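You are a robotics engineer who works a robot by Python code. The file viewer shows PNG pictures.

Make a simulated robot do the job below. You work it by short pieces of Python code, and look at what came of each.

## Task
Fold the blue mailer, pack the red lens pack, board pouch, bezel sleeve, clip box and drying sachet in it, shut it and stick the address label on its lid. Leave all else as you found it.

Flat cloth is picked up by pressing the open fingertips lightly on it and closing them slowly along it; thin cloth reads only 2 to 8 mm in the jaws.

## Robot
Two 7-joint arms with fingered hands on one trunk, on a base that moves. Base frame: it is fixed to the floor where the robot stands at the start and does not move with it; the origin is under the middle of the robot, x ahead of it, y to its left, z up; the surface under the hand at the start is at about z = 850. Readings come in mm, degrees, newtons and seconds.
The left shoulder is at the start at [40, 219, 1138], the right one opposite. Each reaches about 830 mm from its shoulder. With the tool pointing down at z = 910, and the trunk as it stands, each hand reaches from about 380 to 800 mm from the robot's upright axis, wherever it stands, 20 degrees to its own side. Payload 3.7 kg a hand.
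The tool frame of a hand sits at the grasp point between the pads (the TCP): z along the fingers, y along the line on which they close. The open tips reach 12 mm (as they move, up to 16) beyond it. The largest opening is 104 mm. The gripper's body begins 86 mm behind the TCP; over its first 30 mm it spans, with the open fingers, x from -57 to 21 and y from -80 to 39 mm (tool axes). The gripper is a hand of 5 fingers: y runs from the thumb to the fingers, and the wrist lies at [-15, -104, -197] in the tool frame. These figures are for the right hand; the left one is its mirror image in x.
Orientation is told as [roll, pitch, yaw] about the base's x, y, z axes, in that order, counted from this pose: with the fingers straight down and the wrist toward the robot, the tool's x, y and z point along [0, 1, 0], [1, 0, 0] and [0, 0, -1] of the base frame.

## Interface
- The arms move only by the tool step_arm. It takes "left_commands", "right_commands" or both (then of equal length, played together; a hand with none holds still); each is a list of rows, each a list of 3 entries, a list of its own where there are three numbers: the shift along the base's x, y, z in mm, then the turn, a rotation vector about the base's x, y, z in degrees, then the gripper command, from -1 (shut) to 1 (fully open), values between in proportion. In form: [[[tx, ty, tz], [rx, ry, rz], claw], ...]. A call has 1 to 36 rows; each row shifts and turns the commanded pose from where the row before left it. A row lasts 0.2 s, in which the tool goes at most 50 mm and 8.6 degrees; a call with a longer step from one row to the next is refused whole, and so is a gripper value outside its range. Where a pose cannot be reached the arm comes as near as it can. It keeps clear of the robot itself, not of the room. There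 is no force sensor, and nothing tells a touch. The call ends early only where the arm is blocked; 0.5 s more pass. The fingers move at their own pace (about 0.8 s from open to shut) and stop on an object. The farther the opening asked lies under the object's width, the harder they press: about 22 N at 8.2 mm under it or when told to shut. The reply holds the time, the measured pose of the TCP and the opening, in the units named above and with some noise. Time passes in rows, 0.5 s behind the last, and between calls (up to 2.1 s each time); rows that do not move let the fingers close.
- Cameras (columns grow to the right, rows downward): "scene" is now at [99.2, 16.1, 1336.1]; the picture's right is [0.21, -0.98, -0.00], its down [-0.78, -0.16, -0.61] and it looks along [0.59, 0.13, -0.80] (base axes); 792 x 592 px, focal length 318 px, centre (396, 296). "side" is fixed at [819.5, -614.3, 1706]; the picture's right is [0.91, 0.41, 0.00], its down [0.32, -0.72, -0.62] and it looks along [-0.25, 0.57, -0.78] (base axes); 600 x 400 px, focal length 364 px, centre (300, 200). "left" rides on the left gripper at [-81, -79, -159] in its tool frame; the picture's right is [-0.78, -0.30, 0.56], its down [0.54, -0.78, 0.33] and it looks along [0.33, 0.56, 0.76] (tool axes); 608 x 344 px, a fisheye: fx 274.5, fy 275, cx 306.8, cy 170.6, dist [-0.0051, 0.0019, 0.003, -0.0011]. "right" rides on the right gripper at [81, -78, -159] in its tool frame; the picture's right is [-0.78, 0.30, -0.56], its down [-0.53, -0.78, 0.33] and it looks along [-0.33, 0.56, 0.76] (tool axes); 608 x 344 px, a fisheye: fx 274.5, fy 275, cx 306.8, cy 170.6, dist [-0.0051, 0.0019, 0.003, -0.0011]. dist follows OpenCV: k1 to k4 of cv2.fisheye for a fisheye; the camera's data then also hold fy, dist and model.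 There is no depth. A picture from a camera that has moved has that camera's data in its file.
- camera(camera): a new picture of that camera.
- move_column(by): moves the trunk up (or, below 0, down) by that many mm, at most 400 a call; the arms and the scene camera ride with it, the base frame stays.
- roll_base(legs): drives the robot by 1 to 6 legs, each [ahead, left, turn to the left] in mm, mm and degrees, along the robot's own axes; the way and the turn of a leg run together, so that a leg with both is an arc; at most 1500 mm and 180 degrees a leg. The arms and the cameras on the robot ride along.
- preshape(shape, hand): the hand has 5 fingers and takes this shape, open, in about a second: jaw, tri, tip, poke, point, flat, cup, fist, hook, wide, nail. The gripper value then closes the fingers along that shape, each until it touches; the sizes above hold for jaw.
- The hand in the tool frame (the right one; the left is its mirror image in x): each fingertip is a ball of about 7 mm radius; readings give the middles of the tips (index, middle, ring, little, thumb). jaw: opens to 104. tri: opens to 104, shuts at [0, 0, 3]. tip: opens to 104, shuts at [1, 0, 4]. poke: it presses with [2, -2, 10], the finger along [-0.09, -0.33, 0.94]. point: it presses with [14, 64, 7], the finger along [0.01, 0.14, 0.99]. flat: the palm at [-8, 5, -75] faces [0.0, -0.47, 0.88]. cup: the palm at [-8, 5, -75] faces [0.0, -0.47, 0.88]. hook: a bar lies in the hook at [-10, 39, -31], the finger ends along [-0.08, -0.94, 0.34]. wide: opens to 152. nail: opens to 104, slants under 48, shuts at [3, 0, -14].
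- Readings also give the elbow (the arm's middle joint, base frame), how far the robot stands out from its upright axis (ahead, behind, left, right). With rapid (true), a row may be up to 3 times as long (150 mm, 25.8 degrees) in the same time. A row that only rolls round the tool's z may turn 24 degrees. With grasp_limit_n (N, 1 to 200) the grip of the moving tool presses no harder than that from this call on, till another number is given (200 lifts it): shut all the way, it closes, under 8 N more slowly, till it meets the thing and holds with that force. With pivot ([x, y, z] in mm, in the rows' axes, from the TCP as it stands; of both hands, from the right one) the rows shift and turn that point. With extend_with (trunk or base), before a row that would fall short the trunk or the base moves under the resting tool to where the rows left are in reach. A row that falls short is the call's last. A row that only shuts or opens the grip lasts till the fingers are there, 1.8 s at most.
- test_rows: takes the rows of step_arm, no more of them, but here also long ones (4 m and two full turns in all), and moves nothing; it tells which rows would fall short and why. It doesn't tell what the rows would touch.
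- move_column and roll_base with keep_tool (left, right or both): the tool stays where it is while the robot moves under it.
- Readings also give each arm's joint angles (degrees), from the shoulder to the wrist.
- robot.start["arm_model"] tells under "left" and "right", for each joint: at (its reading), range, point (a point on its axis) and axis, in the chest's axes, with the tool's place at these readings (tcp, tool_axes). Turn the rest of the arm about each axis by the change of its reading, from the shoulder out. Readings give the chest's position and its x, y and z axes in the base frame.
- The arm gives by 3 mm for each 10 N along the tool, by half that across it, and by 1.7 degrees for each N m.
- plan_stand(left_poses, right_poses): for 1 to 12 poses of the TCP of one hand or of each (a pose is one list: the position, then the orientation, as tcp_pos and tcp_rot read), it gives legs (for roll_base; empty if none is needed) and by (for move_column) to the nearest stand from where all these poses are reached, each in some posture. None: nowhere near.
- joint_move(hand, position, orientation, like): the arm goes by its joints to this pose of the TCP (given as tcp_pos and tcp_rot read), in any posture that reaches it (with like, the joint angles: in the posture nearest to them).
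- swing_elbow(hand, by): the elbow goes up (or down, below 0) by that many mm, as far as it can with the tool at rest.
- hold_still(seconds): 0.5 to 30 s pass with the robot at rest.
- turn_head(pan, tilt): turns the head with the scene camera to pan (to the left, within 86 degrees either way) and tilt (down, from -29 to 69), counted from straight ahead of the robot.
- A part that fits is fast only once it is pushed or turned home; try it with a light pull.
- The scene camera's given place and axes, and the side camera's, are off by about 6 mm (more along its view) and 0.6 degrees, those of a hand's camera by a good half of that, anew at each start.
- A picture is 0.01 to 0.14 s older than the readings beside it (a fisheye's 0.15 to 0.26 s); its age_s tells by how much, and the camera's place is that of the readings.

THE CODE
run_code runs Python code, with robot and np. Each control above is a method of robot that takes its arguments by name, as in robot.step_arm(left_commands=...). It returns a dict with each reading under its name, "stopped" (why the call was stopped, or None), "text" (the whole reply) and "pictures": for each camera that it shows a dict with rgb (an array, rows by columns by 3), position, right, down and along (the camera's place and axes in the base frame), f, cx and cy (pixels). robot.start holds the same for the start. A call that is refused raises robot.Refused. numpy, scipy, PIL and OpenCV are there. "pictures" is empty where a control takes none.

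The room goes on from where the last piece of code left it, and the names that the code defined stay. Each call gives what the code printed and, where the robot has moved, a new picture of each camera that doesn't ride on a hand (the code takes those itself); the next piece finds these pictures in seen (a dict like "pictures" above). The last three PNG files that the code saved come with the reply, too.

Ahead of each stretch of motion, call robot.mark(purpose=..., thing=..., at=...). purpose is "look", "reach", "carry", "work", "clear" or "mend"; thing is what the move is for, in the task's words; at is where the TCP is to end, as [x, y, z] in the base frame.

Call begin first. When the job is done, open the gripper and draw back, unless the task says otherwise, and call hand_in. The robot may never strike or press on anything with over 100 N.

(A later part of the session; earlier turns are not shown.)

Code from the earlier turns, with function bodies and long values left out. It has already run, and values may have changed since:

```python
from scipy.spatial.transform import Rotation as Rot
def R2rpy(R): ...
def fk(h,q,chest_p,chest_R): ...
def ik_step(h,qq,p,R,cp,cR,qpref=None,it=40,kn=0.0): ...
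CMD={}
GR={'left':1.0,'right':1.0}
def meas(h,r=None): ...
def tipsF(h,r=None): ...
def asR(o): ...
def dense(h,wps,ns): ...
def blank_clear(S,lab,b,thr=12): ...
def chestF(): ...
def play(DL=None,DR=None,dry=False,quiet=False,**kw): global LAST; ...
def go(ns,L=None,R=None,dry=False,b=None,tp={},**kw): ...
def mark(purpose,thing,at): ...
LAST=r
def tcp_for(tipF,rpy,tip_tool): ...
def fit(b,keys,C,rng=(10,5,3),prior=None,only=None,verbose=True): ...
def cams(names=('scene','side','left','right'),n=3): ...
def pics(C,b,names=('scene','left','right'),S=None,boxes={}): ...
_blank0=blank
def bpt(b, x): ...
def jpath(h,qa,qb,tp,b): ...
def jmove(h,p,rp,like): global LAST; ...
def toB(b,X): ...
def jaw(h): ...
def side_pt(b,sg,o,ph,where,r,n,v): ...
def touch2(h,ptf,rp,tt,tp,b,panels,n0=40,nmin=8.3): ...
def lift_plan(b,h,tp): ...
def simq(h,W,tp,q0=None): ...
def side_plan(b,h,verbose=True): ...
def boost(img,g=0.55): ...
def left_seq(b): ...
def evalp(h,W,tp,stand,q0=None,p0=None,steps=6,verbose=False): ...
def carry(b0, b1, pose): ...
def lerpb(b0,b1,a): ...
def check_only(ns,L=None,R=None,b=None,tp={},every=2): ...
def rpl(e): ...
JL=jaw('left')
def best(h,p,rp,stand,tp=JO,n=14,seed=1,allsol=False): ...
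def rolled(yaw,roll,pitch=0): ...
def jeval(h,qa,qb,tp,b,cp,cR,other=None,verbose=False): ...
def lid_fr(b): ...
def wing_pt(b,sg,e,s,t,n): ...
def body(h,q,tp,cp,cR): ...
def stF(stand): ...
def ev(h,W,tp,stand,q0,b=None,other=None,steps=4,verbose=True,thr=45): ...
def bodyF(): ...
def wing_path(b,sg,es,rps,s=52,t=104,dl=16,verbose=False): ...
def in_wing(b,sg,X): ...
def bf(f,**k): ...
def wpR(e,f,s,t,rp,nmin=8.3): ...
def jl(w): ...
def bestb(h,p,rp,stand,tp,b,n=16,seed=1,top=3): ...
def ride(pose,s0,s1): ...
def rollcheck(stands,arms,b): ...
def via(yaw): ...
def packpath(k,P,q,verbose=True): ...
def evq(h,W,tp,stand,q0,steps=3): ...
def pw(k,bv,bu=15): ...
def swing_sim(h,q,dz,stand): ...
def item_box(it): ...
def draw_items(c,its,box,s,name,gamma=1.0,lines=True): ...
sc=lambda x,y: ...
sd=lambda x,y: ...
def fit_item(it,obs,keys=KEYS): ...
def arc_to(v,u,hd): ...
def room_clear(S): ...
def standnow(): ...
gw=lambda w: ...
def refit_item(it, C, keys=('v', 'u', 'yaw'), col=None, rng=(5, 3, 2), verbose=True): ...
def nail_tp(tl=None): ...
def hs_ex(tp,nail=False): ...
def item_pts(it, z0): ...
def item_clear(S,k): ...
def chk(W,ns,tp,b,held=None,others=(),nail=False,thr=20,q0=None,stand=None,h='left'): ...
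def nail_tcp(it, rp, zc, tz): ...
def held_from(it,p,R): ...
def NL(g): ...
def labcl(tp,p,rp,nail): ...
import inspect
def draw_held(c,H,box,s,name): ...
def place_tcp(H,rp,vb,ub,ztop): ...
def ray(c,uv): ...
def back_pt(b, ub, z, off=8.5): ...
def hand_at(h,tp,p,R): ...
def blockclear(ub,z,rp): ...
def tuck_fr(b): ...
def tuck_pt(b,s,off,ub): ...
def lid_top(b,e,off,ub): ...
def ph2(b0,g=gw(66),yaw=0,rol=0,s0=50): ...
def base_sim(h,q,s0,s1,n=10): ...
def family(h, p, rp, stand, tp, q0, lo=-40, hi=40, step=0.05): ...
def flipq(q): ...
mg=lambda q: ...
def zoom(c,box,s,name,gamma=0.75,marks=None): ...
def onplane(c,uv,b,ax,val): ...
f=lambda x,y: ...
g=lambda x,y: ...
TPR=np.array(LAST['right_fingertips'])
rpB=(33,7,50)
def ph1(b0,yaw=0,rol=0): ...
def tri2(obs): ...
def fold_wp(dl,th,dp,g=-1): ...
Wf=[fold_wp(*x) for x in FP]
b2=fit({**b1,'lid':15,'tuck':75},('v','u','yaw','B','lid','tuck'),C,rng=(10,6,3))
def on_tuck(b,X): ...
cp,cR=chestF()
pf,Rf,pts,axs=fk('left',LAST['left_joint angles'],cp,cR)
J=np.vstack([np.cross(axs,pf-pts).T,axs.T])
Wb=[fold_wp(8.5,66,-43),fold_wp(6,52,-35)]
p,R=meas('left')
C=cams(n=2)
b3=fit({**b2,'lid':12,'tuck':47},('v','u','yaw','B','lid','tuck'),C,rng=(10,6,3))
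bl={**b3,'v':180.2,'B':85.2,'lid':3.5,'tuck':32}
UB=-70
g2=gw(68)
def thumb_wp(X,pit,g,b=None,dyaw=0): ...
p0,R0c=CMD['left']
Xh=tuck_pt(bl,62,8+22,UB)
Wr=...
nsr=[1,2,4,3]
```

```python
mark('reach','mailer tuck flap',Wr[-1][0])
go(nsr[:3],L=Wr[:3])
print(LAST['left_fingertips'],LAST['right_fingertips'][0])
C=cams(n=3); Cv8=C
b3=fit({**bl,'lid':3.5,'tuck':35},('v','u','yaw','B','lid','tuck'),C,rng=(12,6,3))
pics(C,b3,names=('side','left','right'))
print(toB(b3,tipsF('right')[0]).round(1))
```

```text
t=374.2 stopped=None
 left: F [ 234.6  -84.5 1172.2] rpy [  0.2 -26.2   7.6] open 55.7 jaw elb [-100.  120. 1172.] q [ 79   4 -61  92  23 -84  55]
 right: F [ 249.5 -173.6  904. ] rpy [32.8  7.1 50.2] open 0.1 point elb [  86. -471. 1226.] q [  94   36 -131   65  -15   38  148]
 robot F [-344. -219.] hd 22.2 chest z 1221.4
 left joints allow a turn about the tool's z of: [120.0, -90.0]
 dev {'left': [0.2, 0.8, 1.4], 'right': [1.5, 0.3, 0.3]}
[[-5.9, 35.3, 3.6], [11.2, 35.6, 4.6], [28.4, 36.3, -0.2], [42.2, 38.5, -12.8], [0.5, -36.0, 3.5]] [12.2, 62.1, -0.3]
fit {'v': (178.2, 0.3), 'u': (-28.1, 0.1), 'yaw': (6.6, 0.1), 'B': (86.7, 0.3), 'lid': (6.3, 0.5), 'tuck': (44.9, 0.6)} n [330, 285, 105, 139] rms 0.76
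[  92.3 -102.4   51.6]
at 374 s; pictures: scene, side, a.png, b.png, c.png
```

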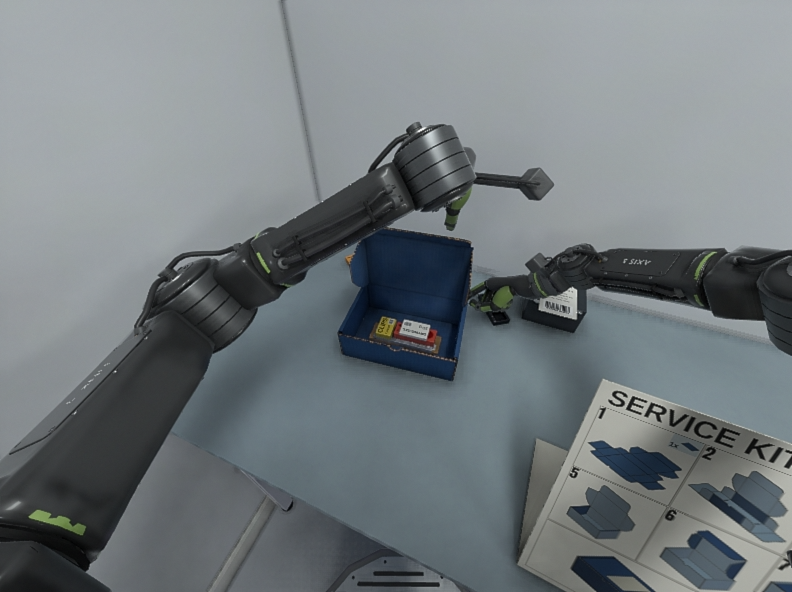

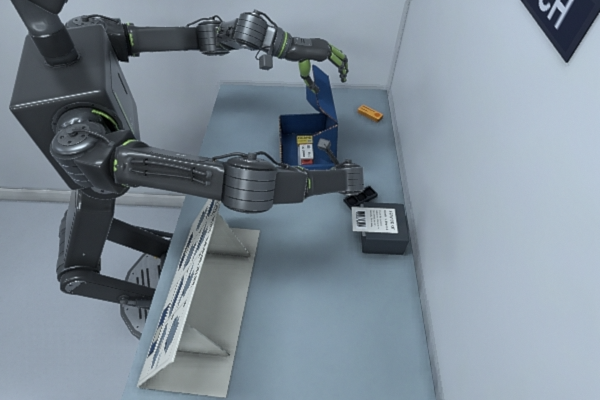

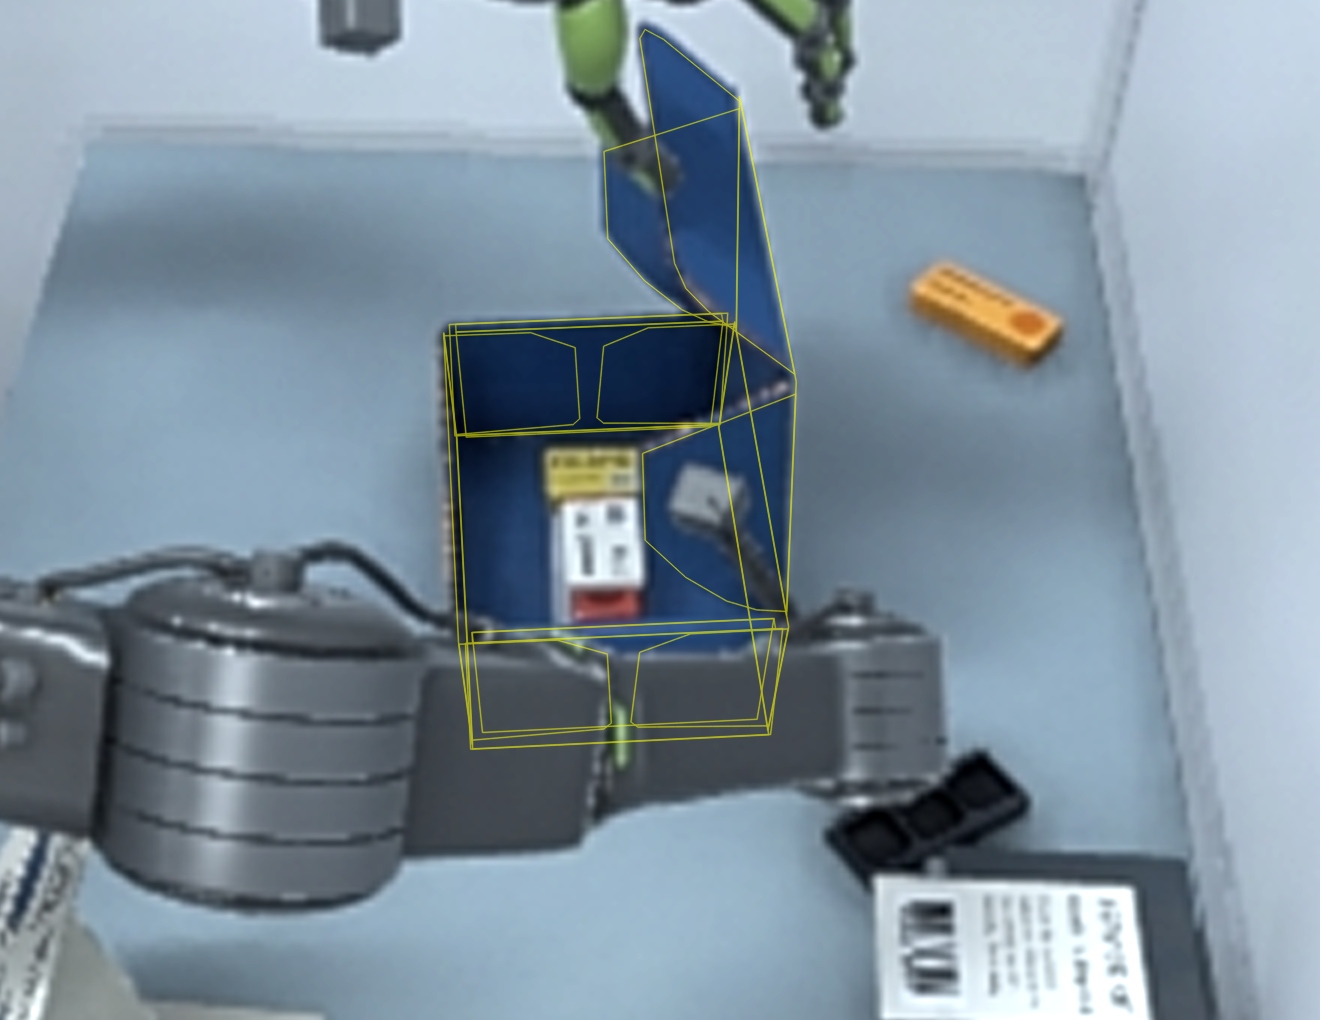

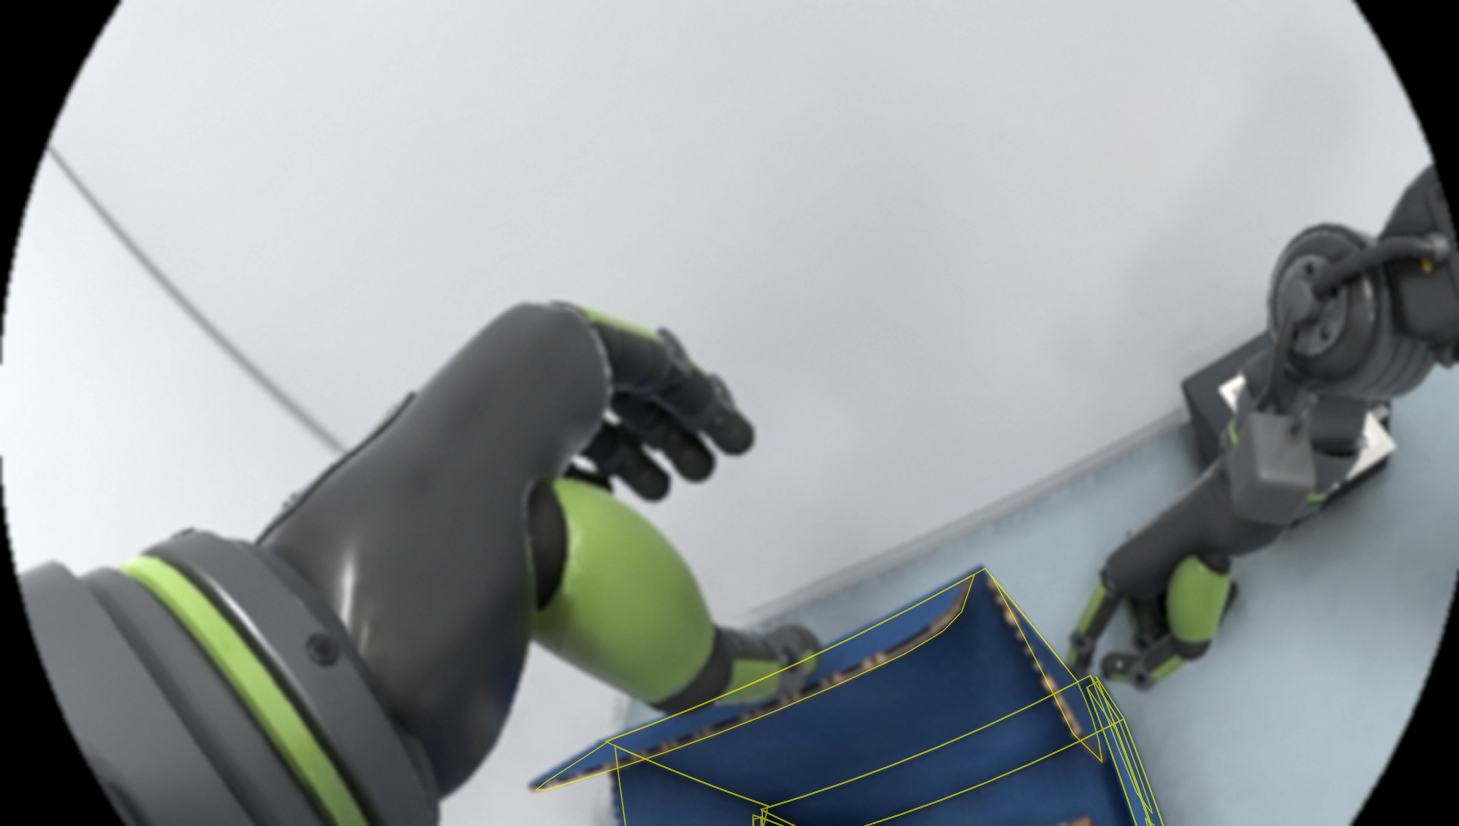

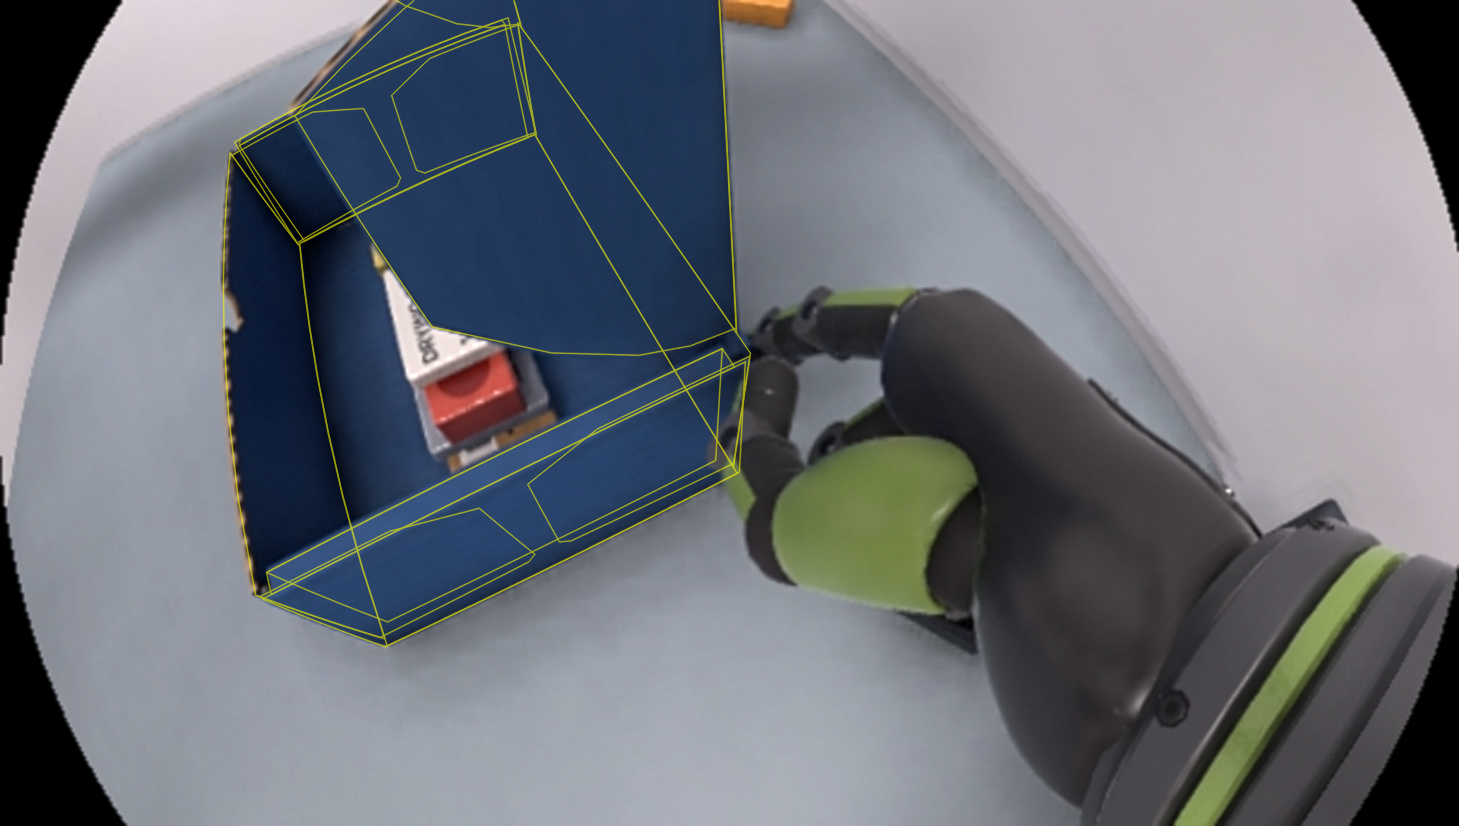

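```python
bl={**b3,'v':178.6,'yaw':6.9,'B':86,'lid':7.0,'tuck':45}
def p2(lam,th,pit,s,g=g2,b=None,off=7.5):
    b=b or bl; bb={**b,'lid':lam-b['B'],'tuck':th}; return thumb_wp(tuck_pt(bb,s,off,UB),pit,g,b),bb
SEQ=[(93,45,-10,58),(106,58,-14,55.5),(118,70,-18,53),(128,80,-22,51),(138,88,-25,49),(146,93,-26,48),(154,95,-27,47),(160,95,-28,46)]
cp,cR=chestF(); SR,_,_=body('right',LAST['right_joint angles'],TPR,cp,cR); q=np.array(LAST['left_joint angles'])
for x in SEQ:
    w,bb=p2(*x); q,ep,er=ik_step('left',q,w[0],asR(w[1]),cp,cR); S,lab,pts=body('left',q,JL(w[2]),cp,cR)
    m=np.array([l!='f4' for l in lab]); T=w[0]+JL(w[2])@asR(w[1]).T
    print(x,'thumb',toB(bl,T[4]).round(),'tip',toB(bl,tuck_pt(bb,72,0,0)).round(),q.round().astype(int),blank_clear(S[m],[l for l in lab if l!='f4'],bb,25),'R',round((np.linalg.norm(S[:,None,:3]-SR[None,:,:3],axis=2)-S[:,None,3]-SR[None,:,3]).min()))
```

```text
(93, 45, -10, 58) thumb [ 36. -70. 268.] tip [ 21.  -0. 272.] [ 82  -3 -60  69  35 -82  45] {} R 107
(106, 58, -14, 55.5) thumb [-10. -70. 241.] tip [-28.   0. 238.] [ 76   3 -62  88  30 -87  54] {} R 108
(118, 70, -18, 53) thumb [-41. -70. 207.] tip [-59.  -0. 197.] [ 70   8 -66 100  22 -88  60] {} R 97
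(128, 80, -22, 51) thumb [-57. -70. 176.] tip [-73.  -0. 159.] [ 66  11 -70 107  14 -87  64] {'lid': (21, 'f1'), 'tuck': (22, 'f1')} R 95
(138, 88, -25, 49) thumb [-67. -70. 145.] tip [-78.  -0. 124.] [ 62  13 -74 109   7 -85  68] {'lid': (18, 'f1')} R 100
(146, 93, -26, 48) thumb [-72. -70. 122.] tip [-77.   0.  98.] [ 59  13 -77 110   3 -83  70] {'lid': (13, 'f1')} R 100
(154, 95, -27, 47) thumb [-75. -70. 100.] tip [-77.  -0.  74.] [ 56  14 -79 109  -1 -81  72] {'lid': (9, 'f1')} R 91
(160, 95, -28, 46) thumb [-76. -70.  85.] tip [-75.   0.  58.] [ 55  15 -80 109  -5 -79  74] {'lid': (5, 'f1')} R 87
at 374 s; pictures: none, as the robot has not moved
```

```python
xb=Rot.from_euler('z',bl['yaw'],degrees=True).apply([1,0,0])
pB3=CMD['right'][0]-xb*4.0
wa,_=p2(93,45,-12,58,off=24); w0,_=p2(*SEQ[0])
chk([wa,w0],[3,2],JL,bl,thr=15)
mark('reach','mailer tuck flap',w0[0])
Wp=[p2(*x)[0] for x in SEQ]
DL=dense('left',[wa,w0]+Wp[1:4],[3,2,3,3,3]); DR=dense('right',[(pB3,rpB,1),(pB3,rpB,1)],[4,10])
play(DL[:5],DR[:5],quiet=True)
mark('work','mailer lid',Wp[-1][0])
play(DL[5:],DR[5:])
print(LAST['left_fingertips'],LAST['right_fingertips'][0])
C=cams(n=2)
b4=fit({**bl,'lid':44,'tuck':72},('v','u','yaw','B','lid','tuck'),C,rng=(12,6,3))
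pics(C,b4,names=('side','left','right'))
print(toB(b4,tipsF('right')[0]).round(1),on_tuck(b4,tipsF('left')[4]))
```

```text
[ 273  -87 1144] [  0 -12   7] q [ 83  -4 -59  67  34 -81  44] elb [ -81   77 1196] step [23  5] {'tuck': (15, 'f4')}
  [ 263  -88 1131] [  0 -10   7] q [ 82  -3 -59  69  35 -82  45] elb [ -82   80 1188] step [11  1] {'tuck': (-2, 'f4')}
 dev {'left': [-0.0, -0.4, 0.7], 'right': [1.2, -0.4, 0.3]}
t=378.1 stopped=None
 left: F [ 165.2 -100.  1048. ] rpy [ -0.1 -21.9   6.7] open 66.6 jaw elb [-130.  154. 1126.] q [ 72  12 -76 107  19 -85  70]
 right: F [ 245.  -174.8  903.7] rpy [33.   7.  49.9] open 0.1 point elb [  86. -476. 1227.] q [  94   37 -131   66  -15   38  149]
 robot F [-344. -219.] hd 22.2 chest z 1219.8
 left joints allow a turn about the tool's z of: [220.0, -110.0]
 right joints allow a turn about the tool's z of: [10.0, -40.0]
 dev {'left': [-1.7, 0.1, 2.0], 'right': [1.1, -0.4, -0.0]}
[[-6.2, 41.7, 4.3], [11.2, 41.1, 4.0], [27.8, 40.4, 0.1], [42.7, 38.8, -10.7], [0.2, -43.0, 3.4]] [14.0, 64.8, -1.6]
fit {'v': (181.9, 0.3), 'u': (-27.3, 0.2), 'yaw': (7.3, 0.1), 'B': (90.1, 0.2), 'lid': (43.5, 0.3), 'tuck': (69.3, 0.3)} n [131, 71, 121, 151] rms 0.69
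[  84.7 -102.    53.2] [ 38.6   9.2 -69.4]
at 378 s; pictures: scene, side, a.png, b.png, c.png
```

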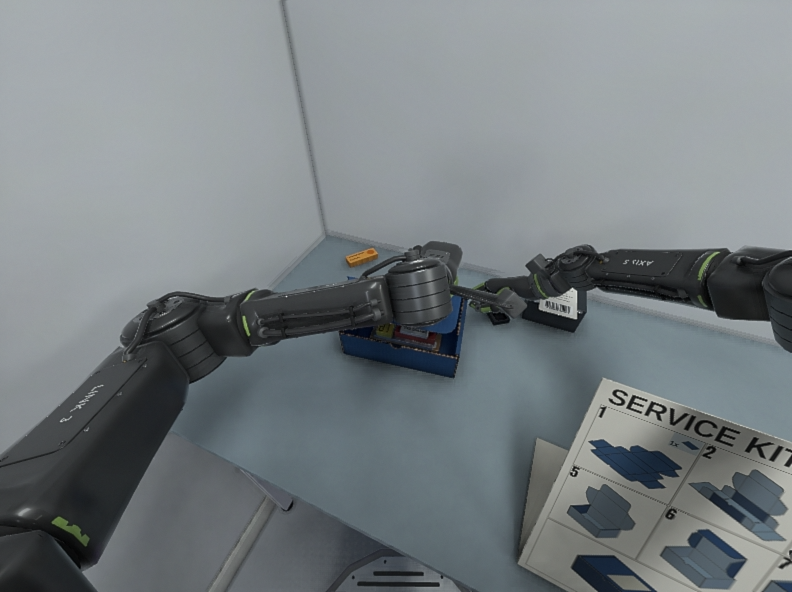

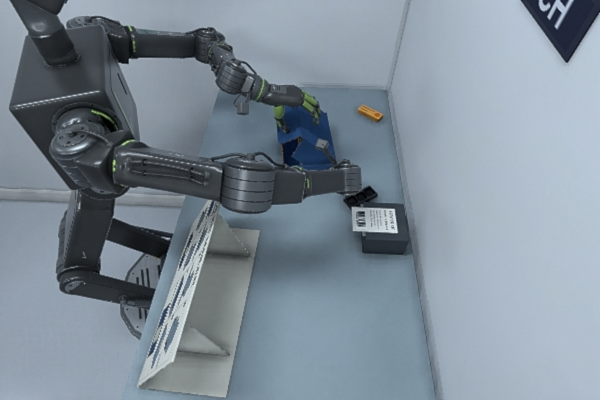

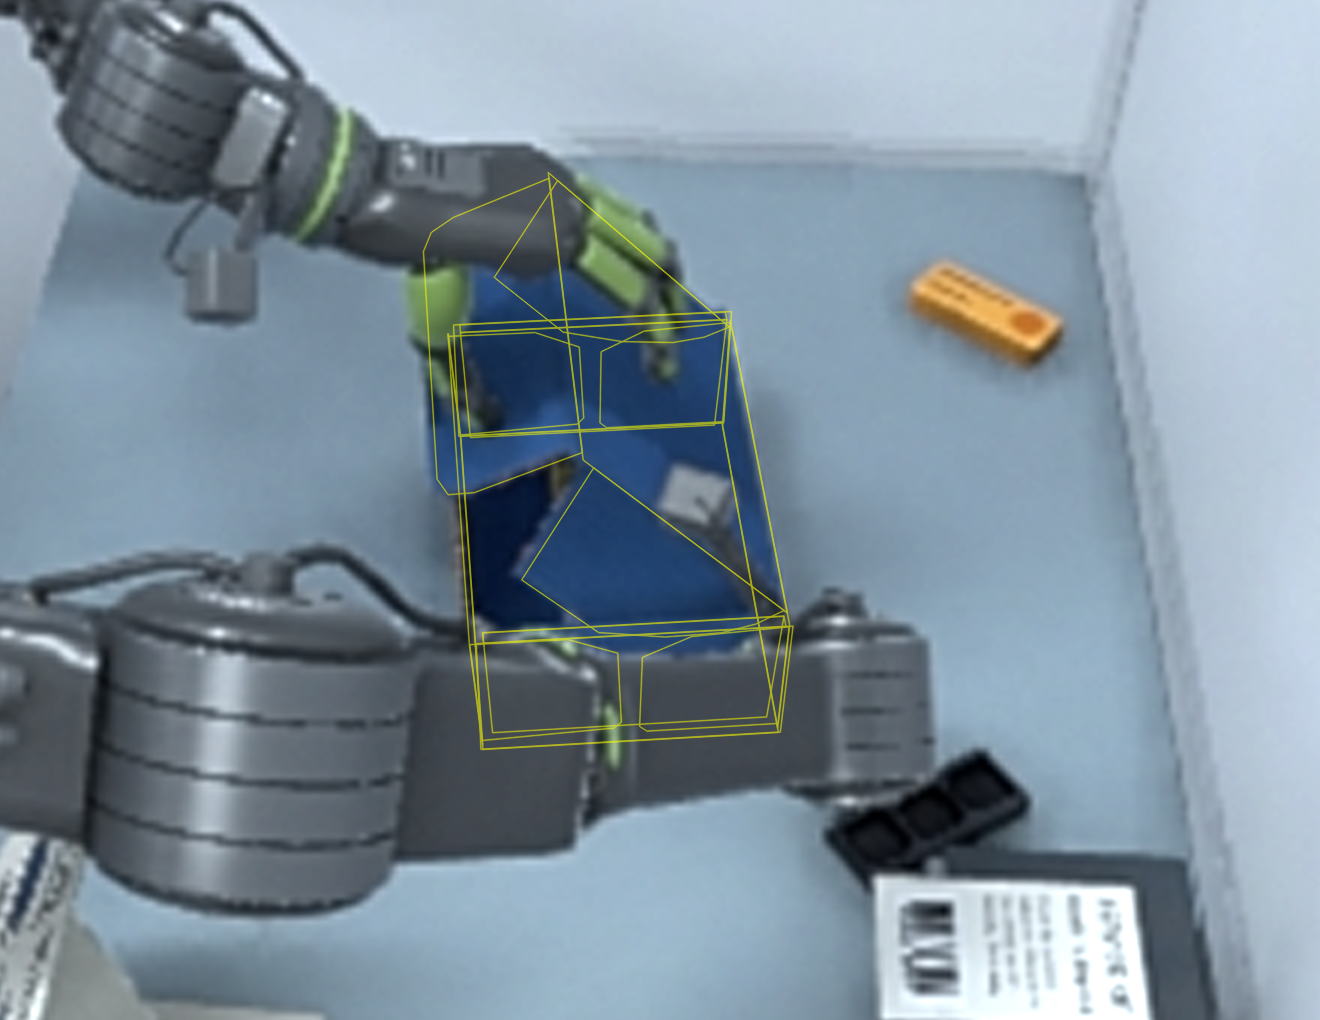

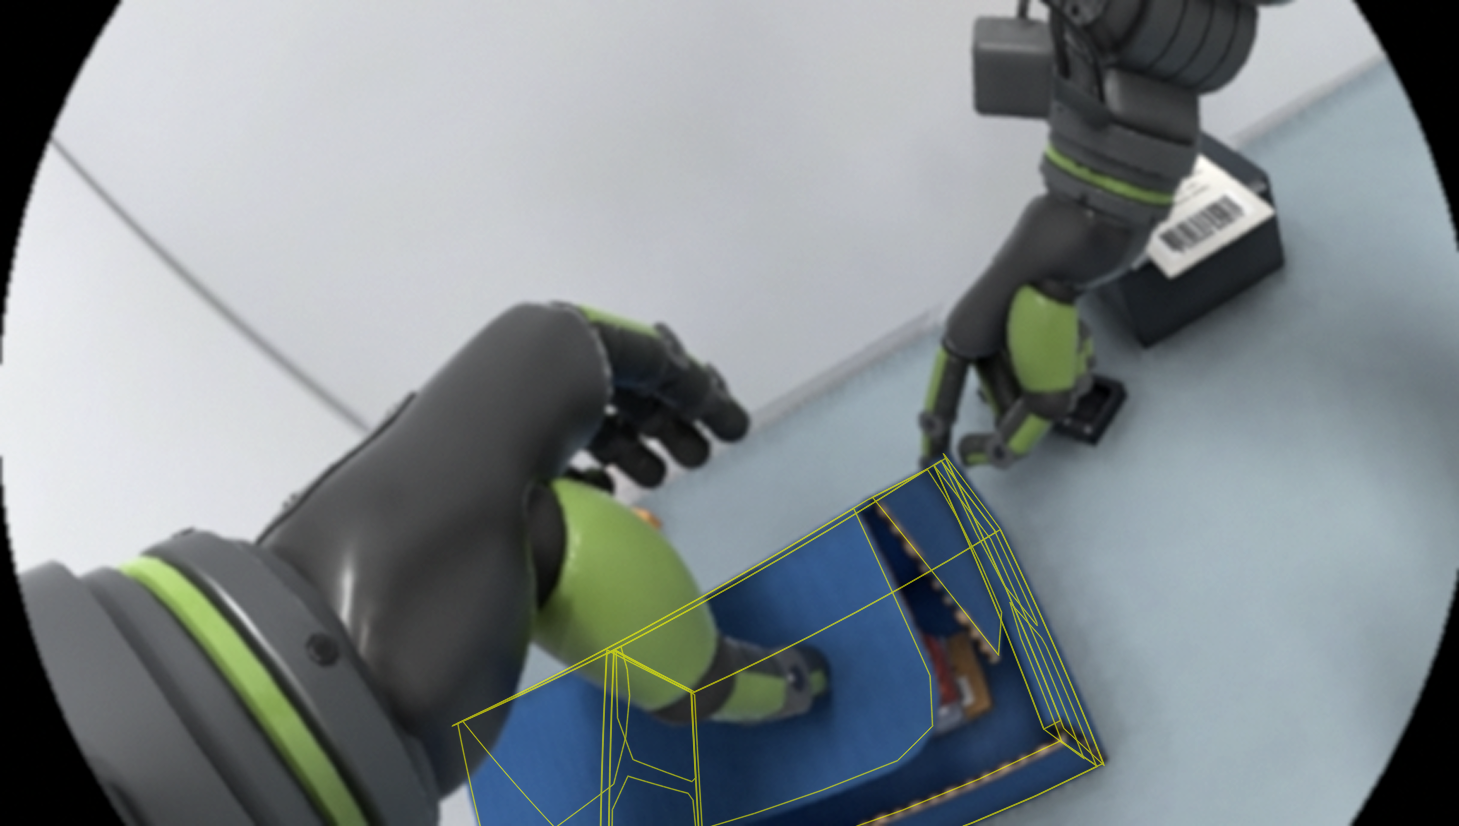

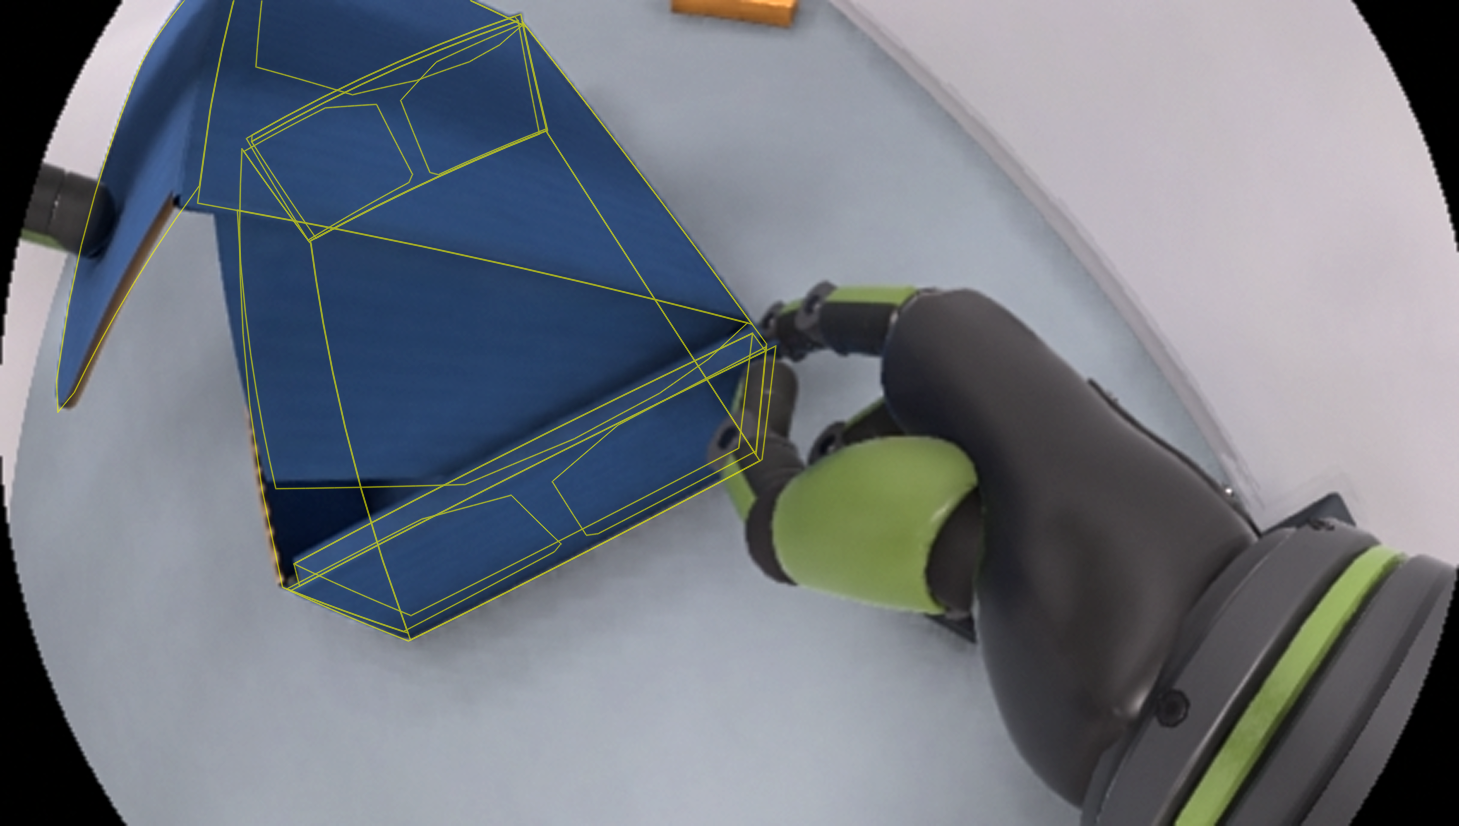

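```python
src=inspect.getsource(_blank0).replace('def blank(b):','def _blank0(b):')
src=src.replace("Tt=Tl@Tm([0,-1,0],g('tuck'),[301,0,0])","Tt=Tl@Tm([0,-1,0],g('tuck'),[301,0,g('e')])")
exec(src)
def tuck_fr(b):
    h,a,n=lid_fr(b); t=np.radians(b['B']+b['lid']+b['tuck']); e=b.get('e',0.); d=np.array([np.cos(t),0,np.sin(t)]); no=np.array([np.sin(t),0,-np.cos(t)])
    return h+147.5*a+e*n+e*no,d,no
Cv9=C
b5=fit({**b4,'e':1.5},('v','u','yaw','B','lid','tuck','e'),C,rng=(6,4,3))
pics(C,b5,names=('scene','right'),boxes={'scene':(320,230,520,390)})
zoom(C['scene'],(325,255,405,355),10,'c.png')
print(on_tuck(b5,tipsF('left')[4]))
```

```text
fit {'v': (181.9, 0.3), 'u': (-27.1, 0.2), 'yaw': (7.2, 0.1), 'B': (90.2, 0.2), 'lid': (43.2, 0.3), 'tuck': (71.4, 0.6), 'e': (2.6, 0.6)} n [135, 70, 125, 156] rms 0.68
[ 36.1   8.5 -69.7]
at 378 s; pictures: a.png, b.png, c.png
```

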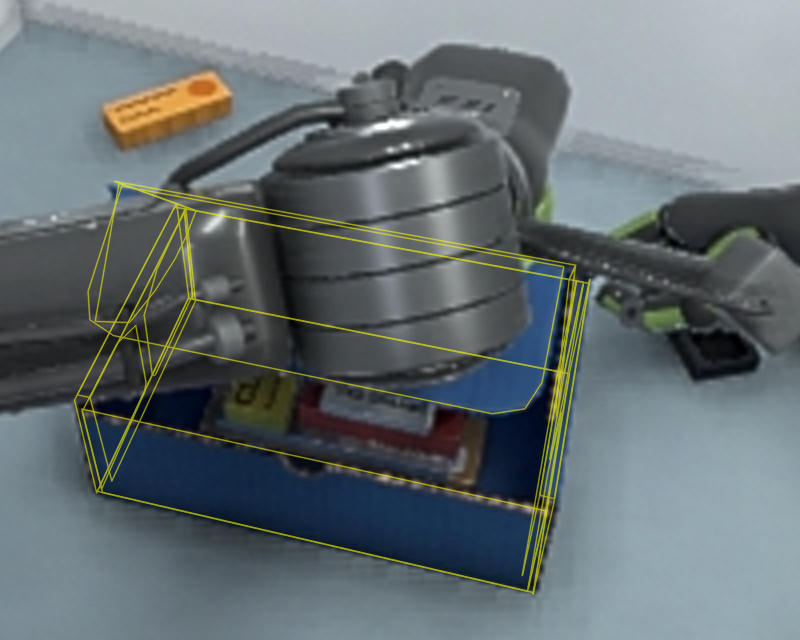

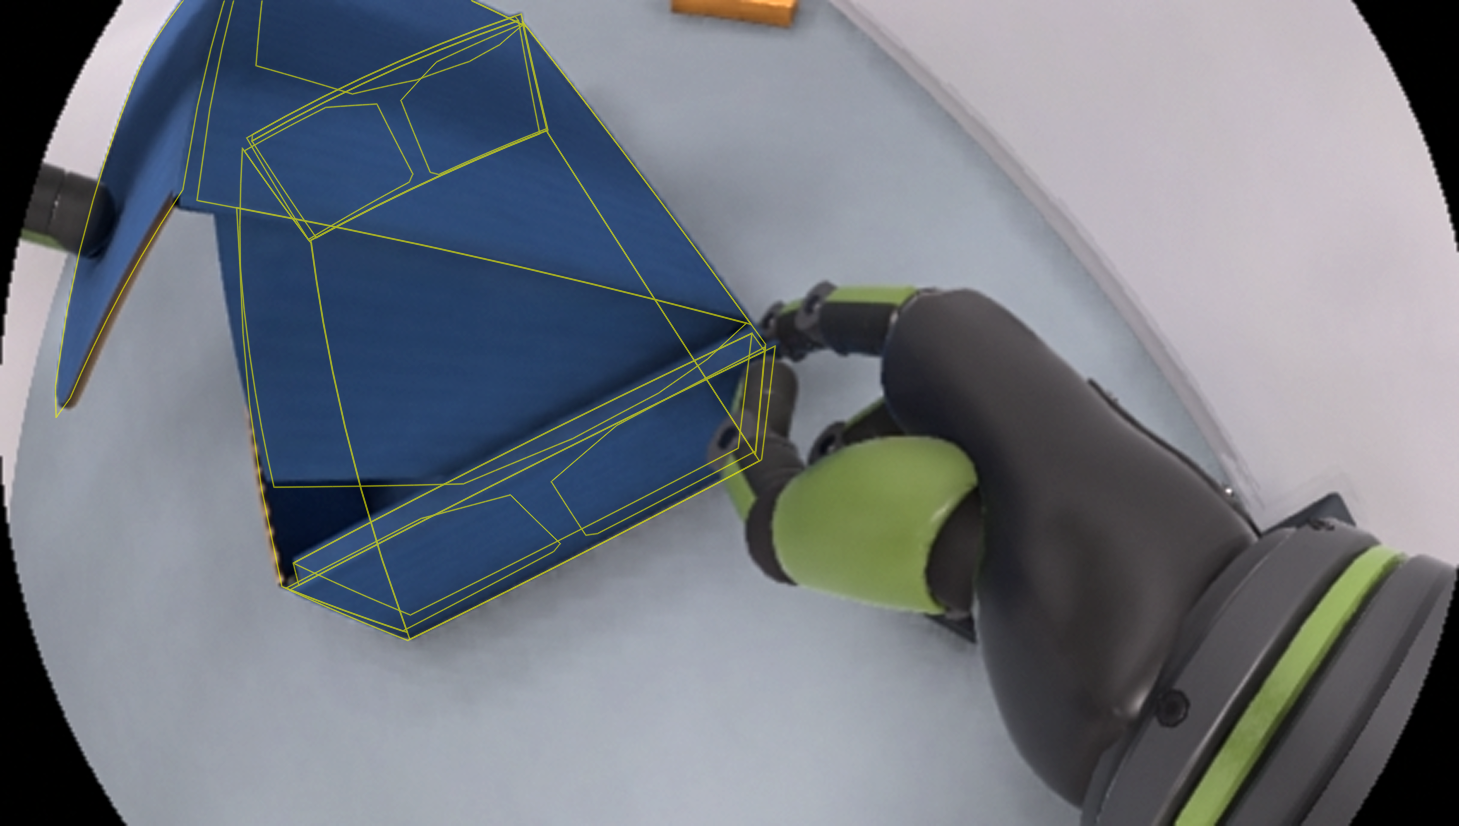

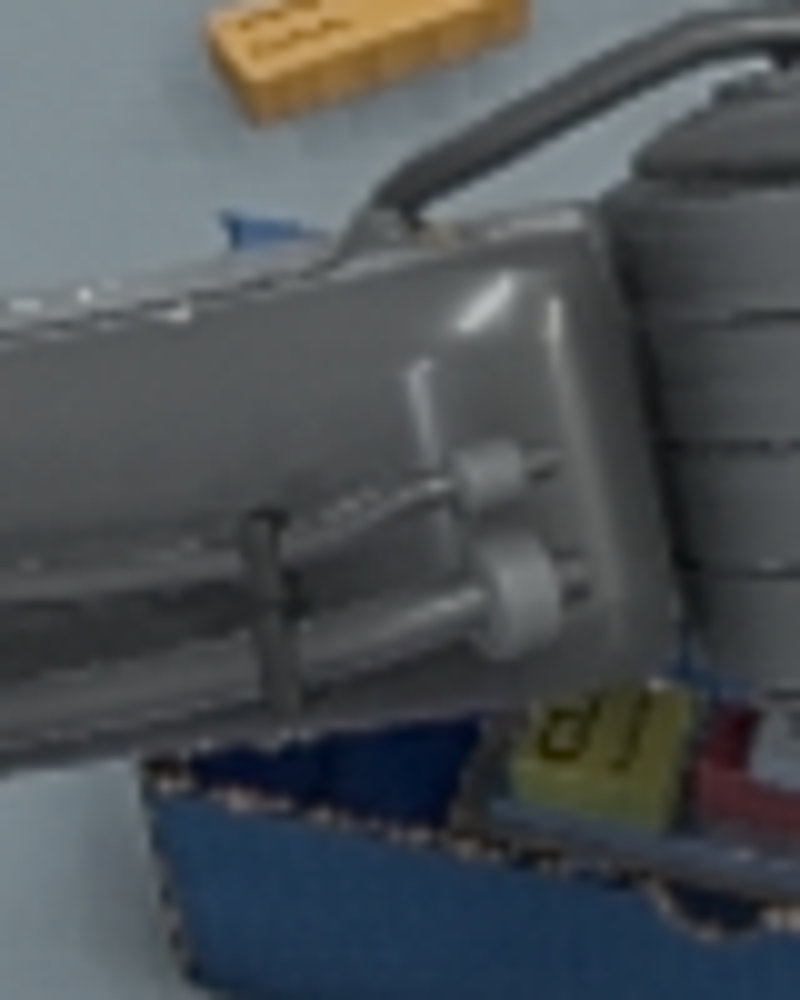

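```python
bl={**b5}
def step_wp(bnow,s0,lam,th,pit,g=None,extra=(0,0,0)):
    # move the thumb by the model's change, rolling included
    p0,R0=CMD['left']; T0=p0+R0@JL(GR['left'])[4]; pit0=R2rpy(R0)[1]; g=GR['left'] if g is None else g
    bb={**bnow,'lid':lam-bnow['B'],'tuck':th}; rel=(lam+th)-(bnow['B']+bnow['lid']+bnow['tuck'])+(pit-pit0); s=s0-7*np.radians(rel)
    d=tuck_pt(bb,s,8.5,UB)-tuck_pt(bnow,s0,8.5,UB)+Rot.from_euler('z',bnow['yaw'],degrees=True).apply(extra)
    return thumb_wp(T0+d,pit,g,{'yaw':R2rpy(R0)[2]}),bb,s
def report(b):
    T=tipsF('left'); h,a,n=lid_fr(b)
    print('lam',round(b['B']+b['lid'],1),'tuck',b['tuck'],'tip',toB(b,tuck_pt(b,72,0,0)).round(1),'thumb',toB(b,T[4]).round(1),on_tuck(b,T[4]),'fingers over lid',[(round((toB(b,x)-h)@a),round(-(toB(b,x)-h)@n-8.3,1)) for x in T[:3]],'block',toB(b,tipsF('right')[0]).round(1))
report(bl)
W=[]
for x in [(137,84,-22),(143,96,-22)]:
    w,bb,s=step_wp(bl,36.1,*x); W.append(w); T=w[0]+JL(w[2])@asR(w[1]).T; h,a,n=lid_fr(bb)
    print(x,round(s,1),w[0].round(1),toB(bb,tuck_pt(bb,72,0,0)).round(1),[round(-(toB(bb,x_)-h)@n-8.3,1) for x_ in T[:3]])
go([3,3],L=W)
print(LAST['left_fingertips'][4],LAST['right_fingertips'][0])
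C=cams(n=2)
b6=fit({**bl,'lid':53,'tuck':90},('v','u','yaw','B','lid','tuck'),C,rng=(12,6,3)); report(b6)
pics(C,b6,names=('side','left','right'))
```

```text
lam 133.4 tuck 71.4 tip [-93.5  -0.  154.5] thumb [-64.4 -69.7 177.3] [ 36.1   8.5 -69.7] fingers over lid [(138, np.float64(36.9)), (138, np.float64(36.5)), (142, np.float64(37.4))] block [  84.8 -102.1   53.2]
(137, 84, -22) 34.1 [ 164.8 -100.3 1030.3] [-89.5   0.  130.4] [np.float64(31.2), np.float64(31.0), np.float64(33.6)]
(143, 96, -22) 31.9 [ 162.2 -100.6 1010.7] [-82.4   0.  103.3] [np.float64(26.6), np.float64(26.3), np.float64(29.3)]
t=379.9 stopped=None
 left: F [ 159.6 -101.6 1012.4] rpy [ -0.1 -21.8   6.9] open 68.6 jaw elb [-138.  151. 1108.] q [ 68  13 -79 107  15 -83  73]
 right: F [ 245.1 -174.   904.4] rpy [32.9  6.9 49.7] open 0.1 point elb [  83. -473. 1227.] q [  94   36 -131   66  -15   37  149]
 robot F [-344. -219.] hd 22.2 chest z 1221.8
 left joints allow a turn about the tool's z of: [220.0, -50.0]
 dev {'left': [-2.6, -0.9, 1.7], 'right': [1.2, 0.4, 0.7]}
[-0.1, -41.8, 3.1] [13.4, 62.7, -0.7]
fit {'v': (182.7, 0.4), 'u': (-28.5, 0.2), 'yaw': (6.7, 0.1), 'B': (90.2, 0.3), 'lid': (49.3, 0.4), 'tuck': (102.8, 0.8)} n [144, 72, 154, 159] rms 0.9
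lam 139.5 tuck 102.8 tip [-73.4   0.  108.3] thumb [-69.1 -70.1 142.5] [ 39.7  12.1 -70.1] fingers over lid [(113, np.float64(20.5)), (114, np.float64(20.0)), (118, np.float64(21.2))] block [  83.8 -100.7   53.2]
at 380 s; pictures: scene, side, a.png, b.png, c.png
```

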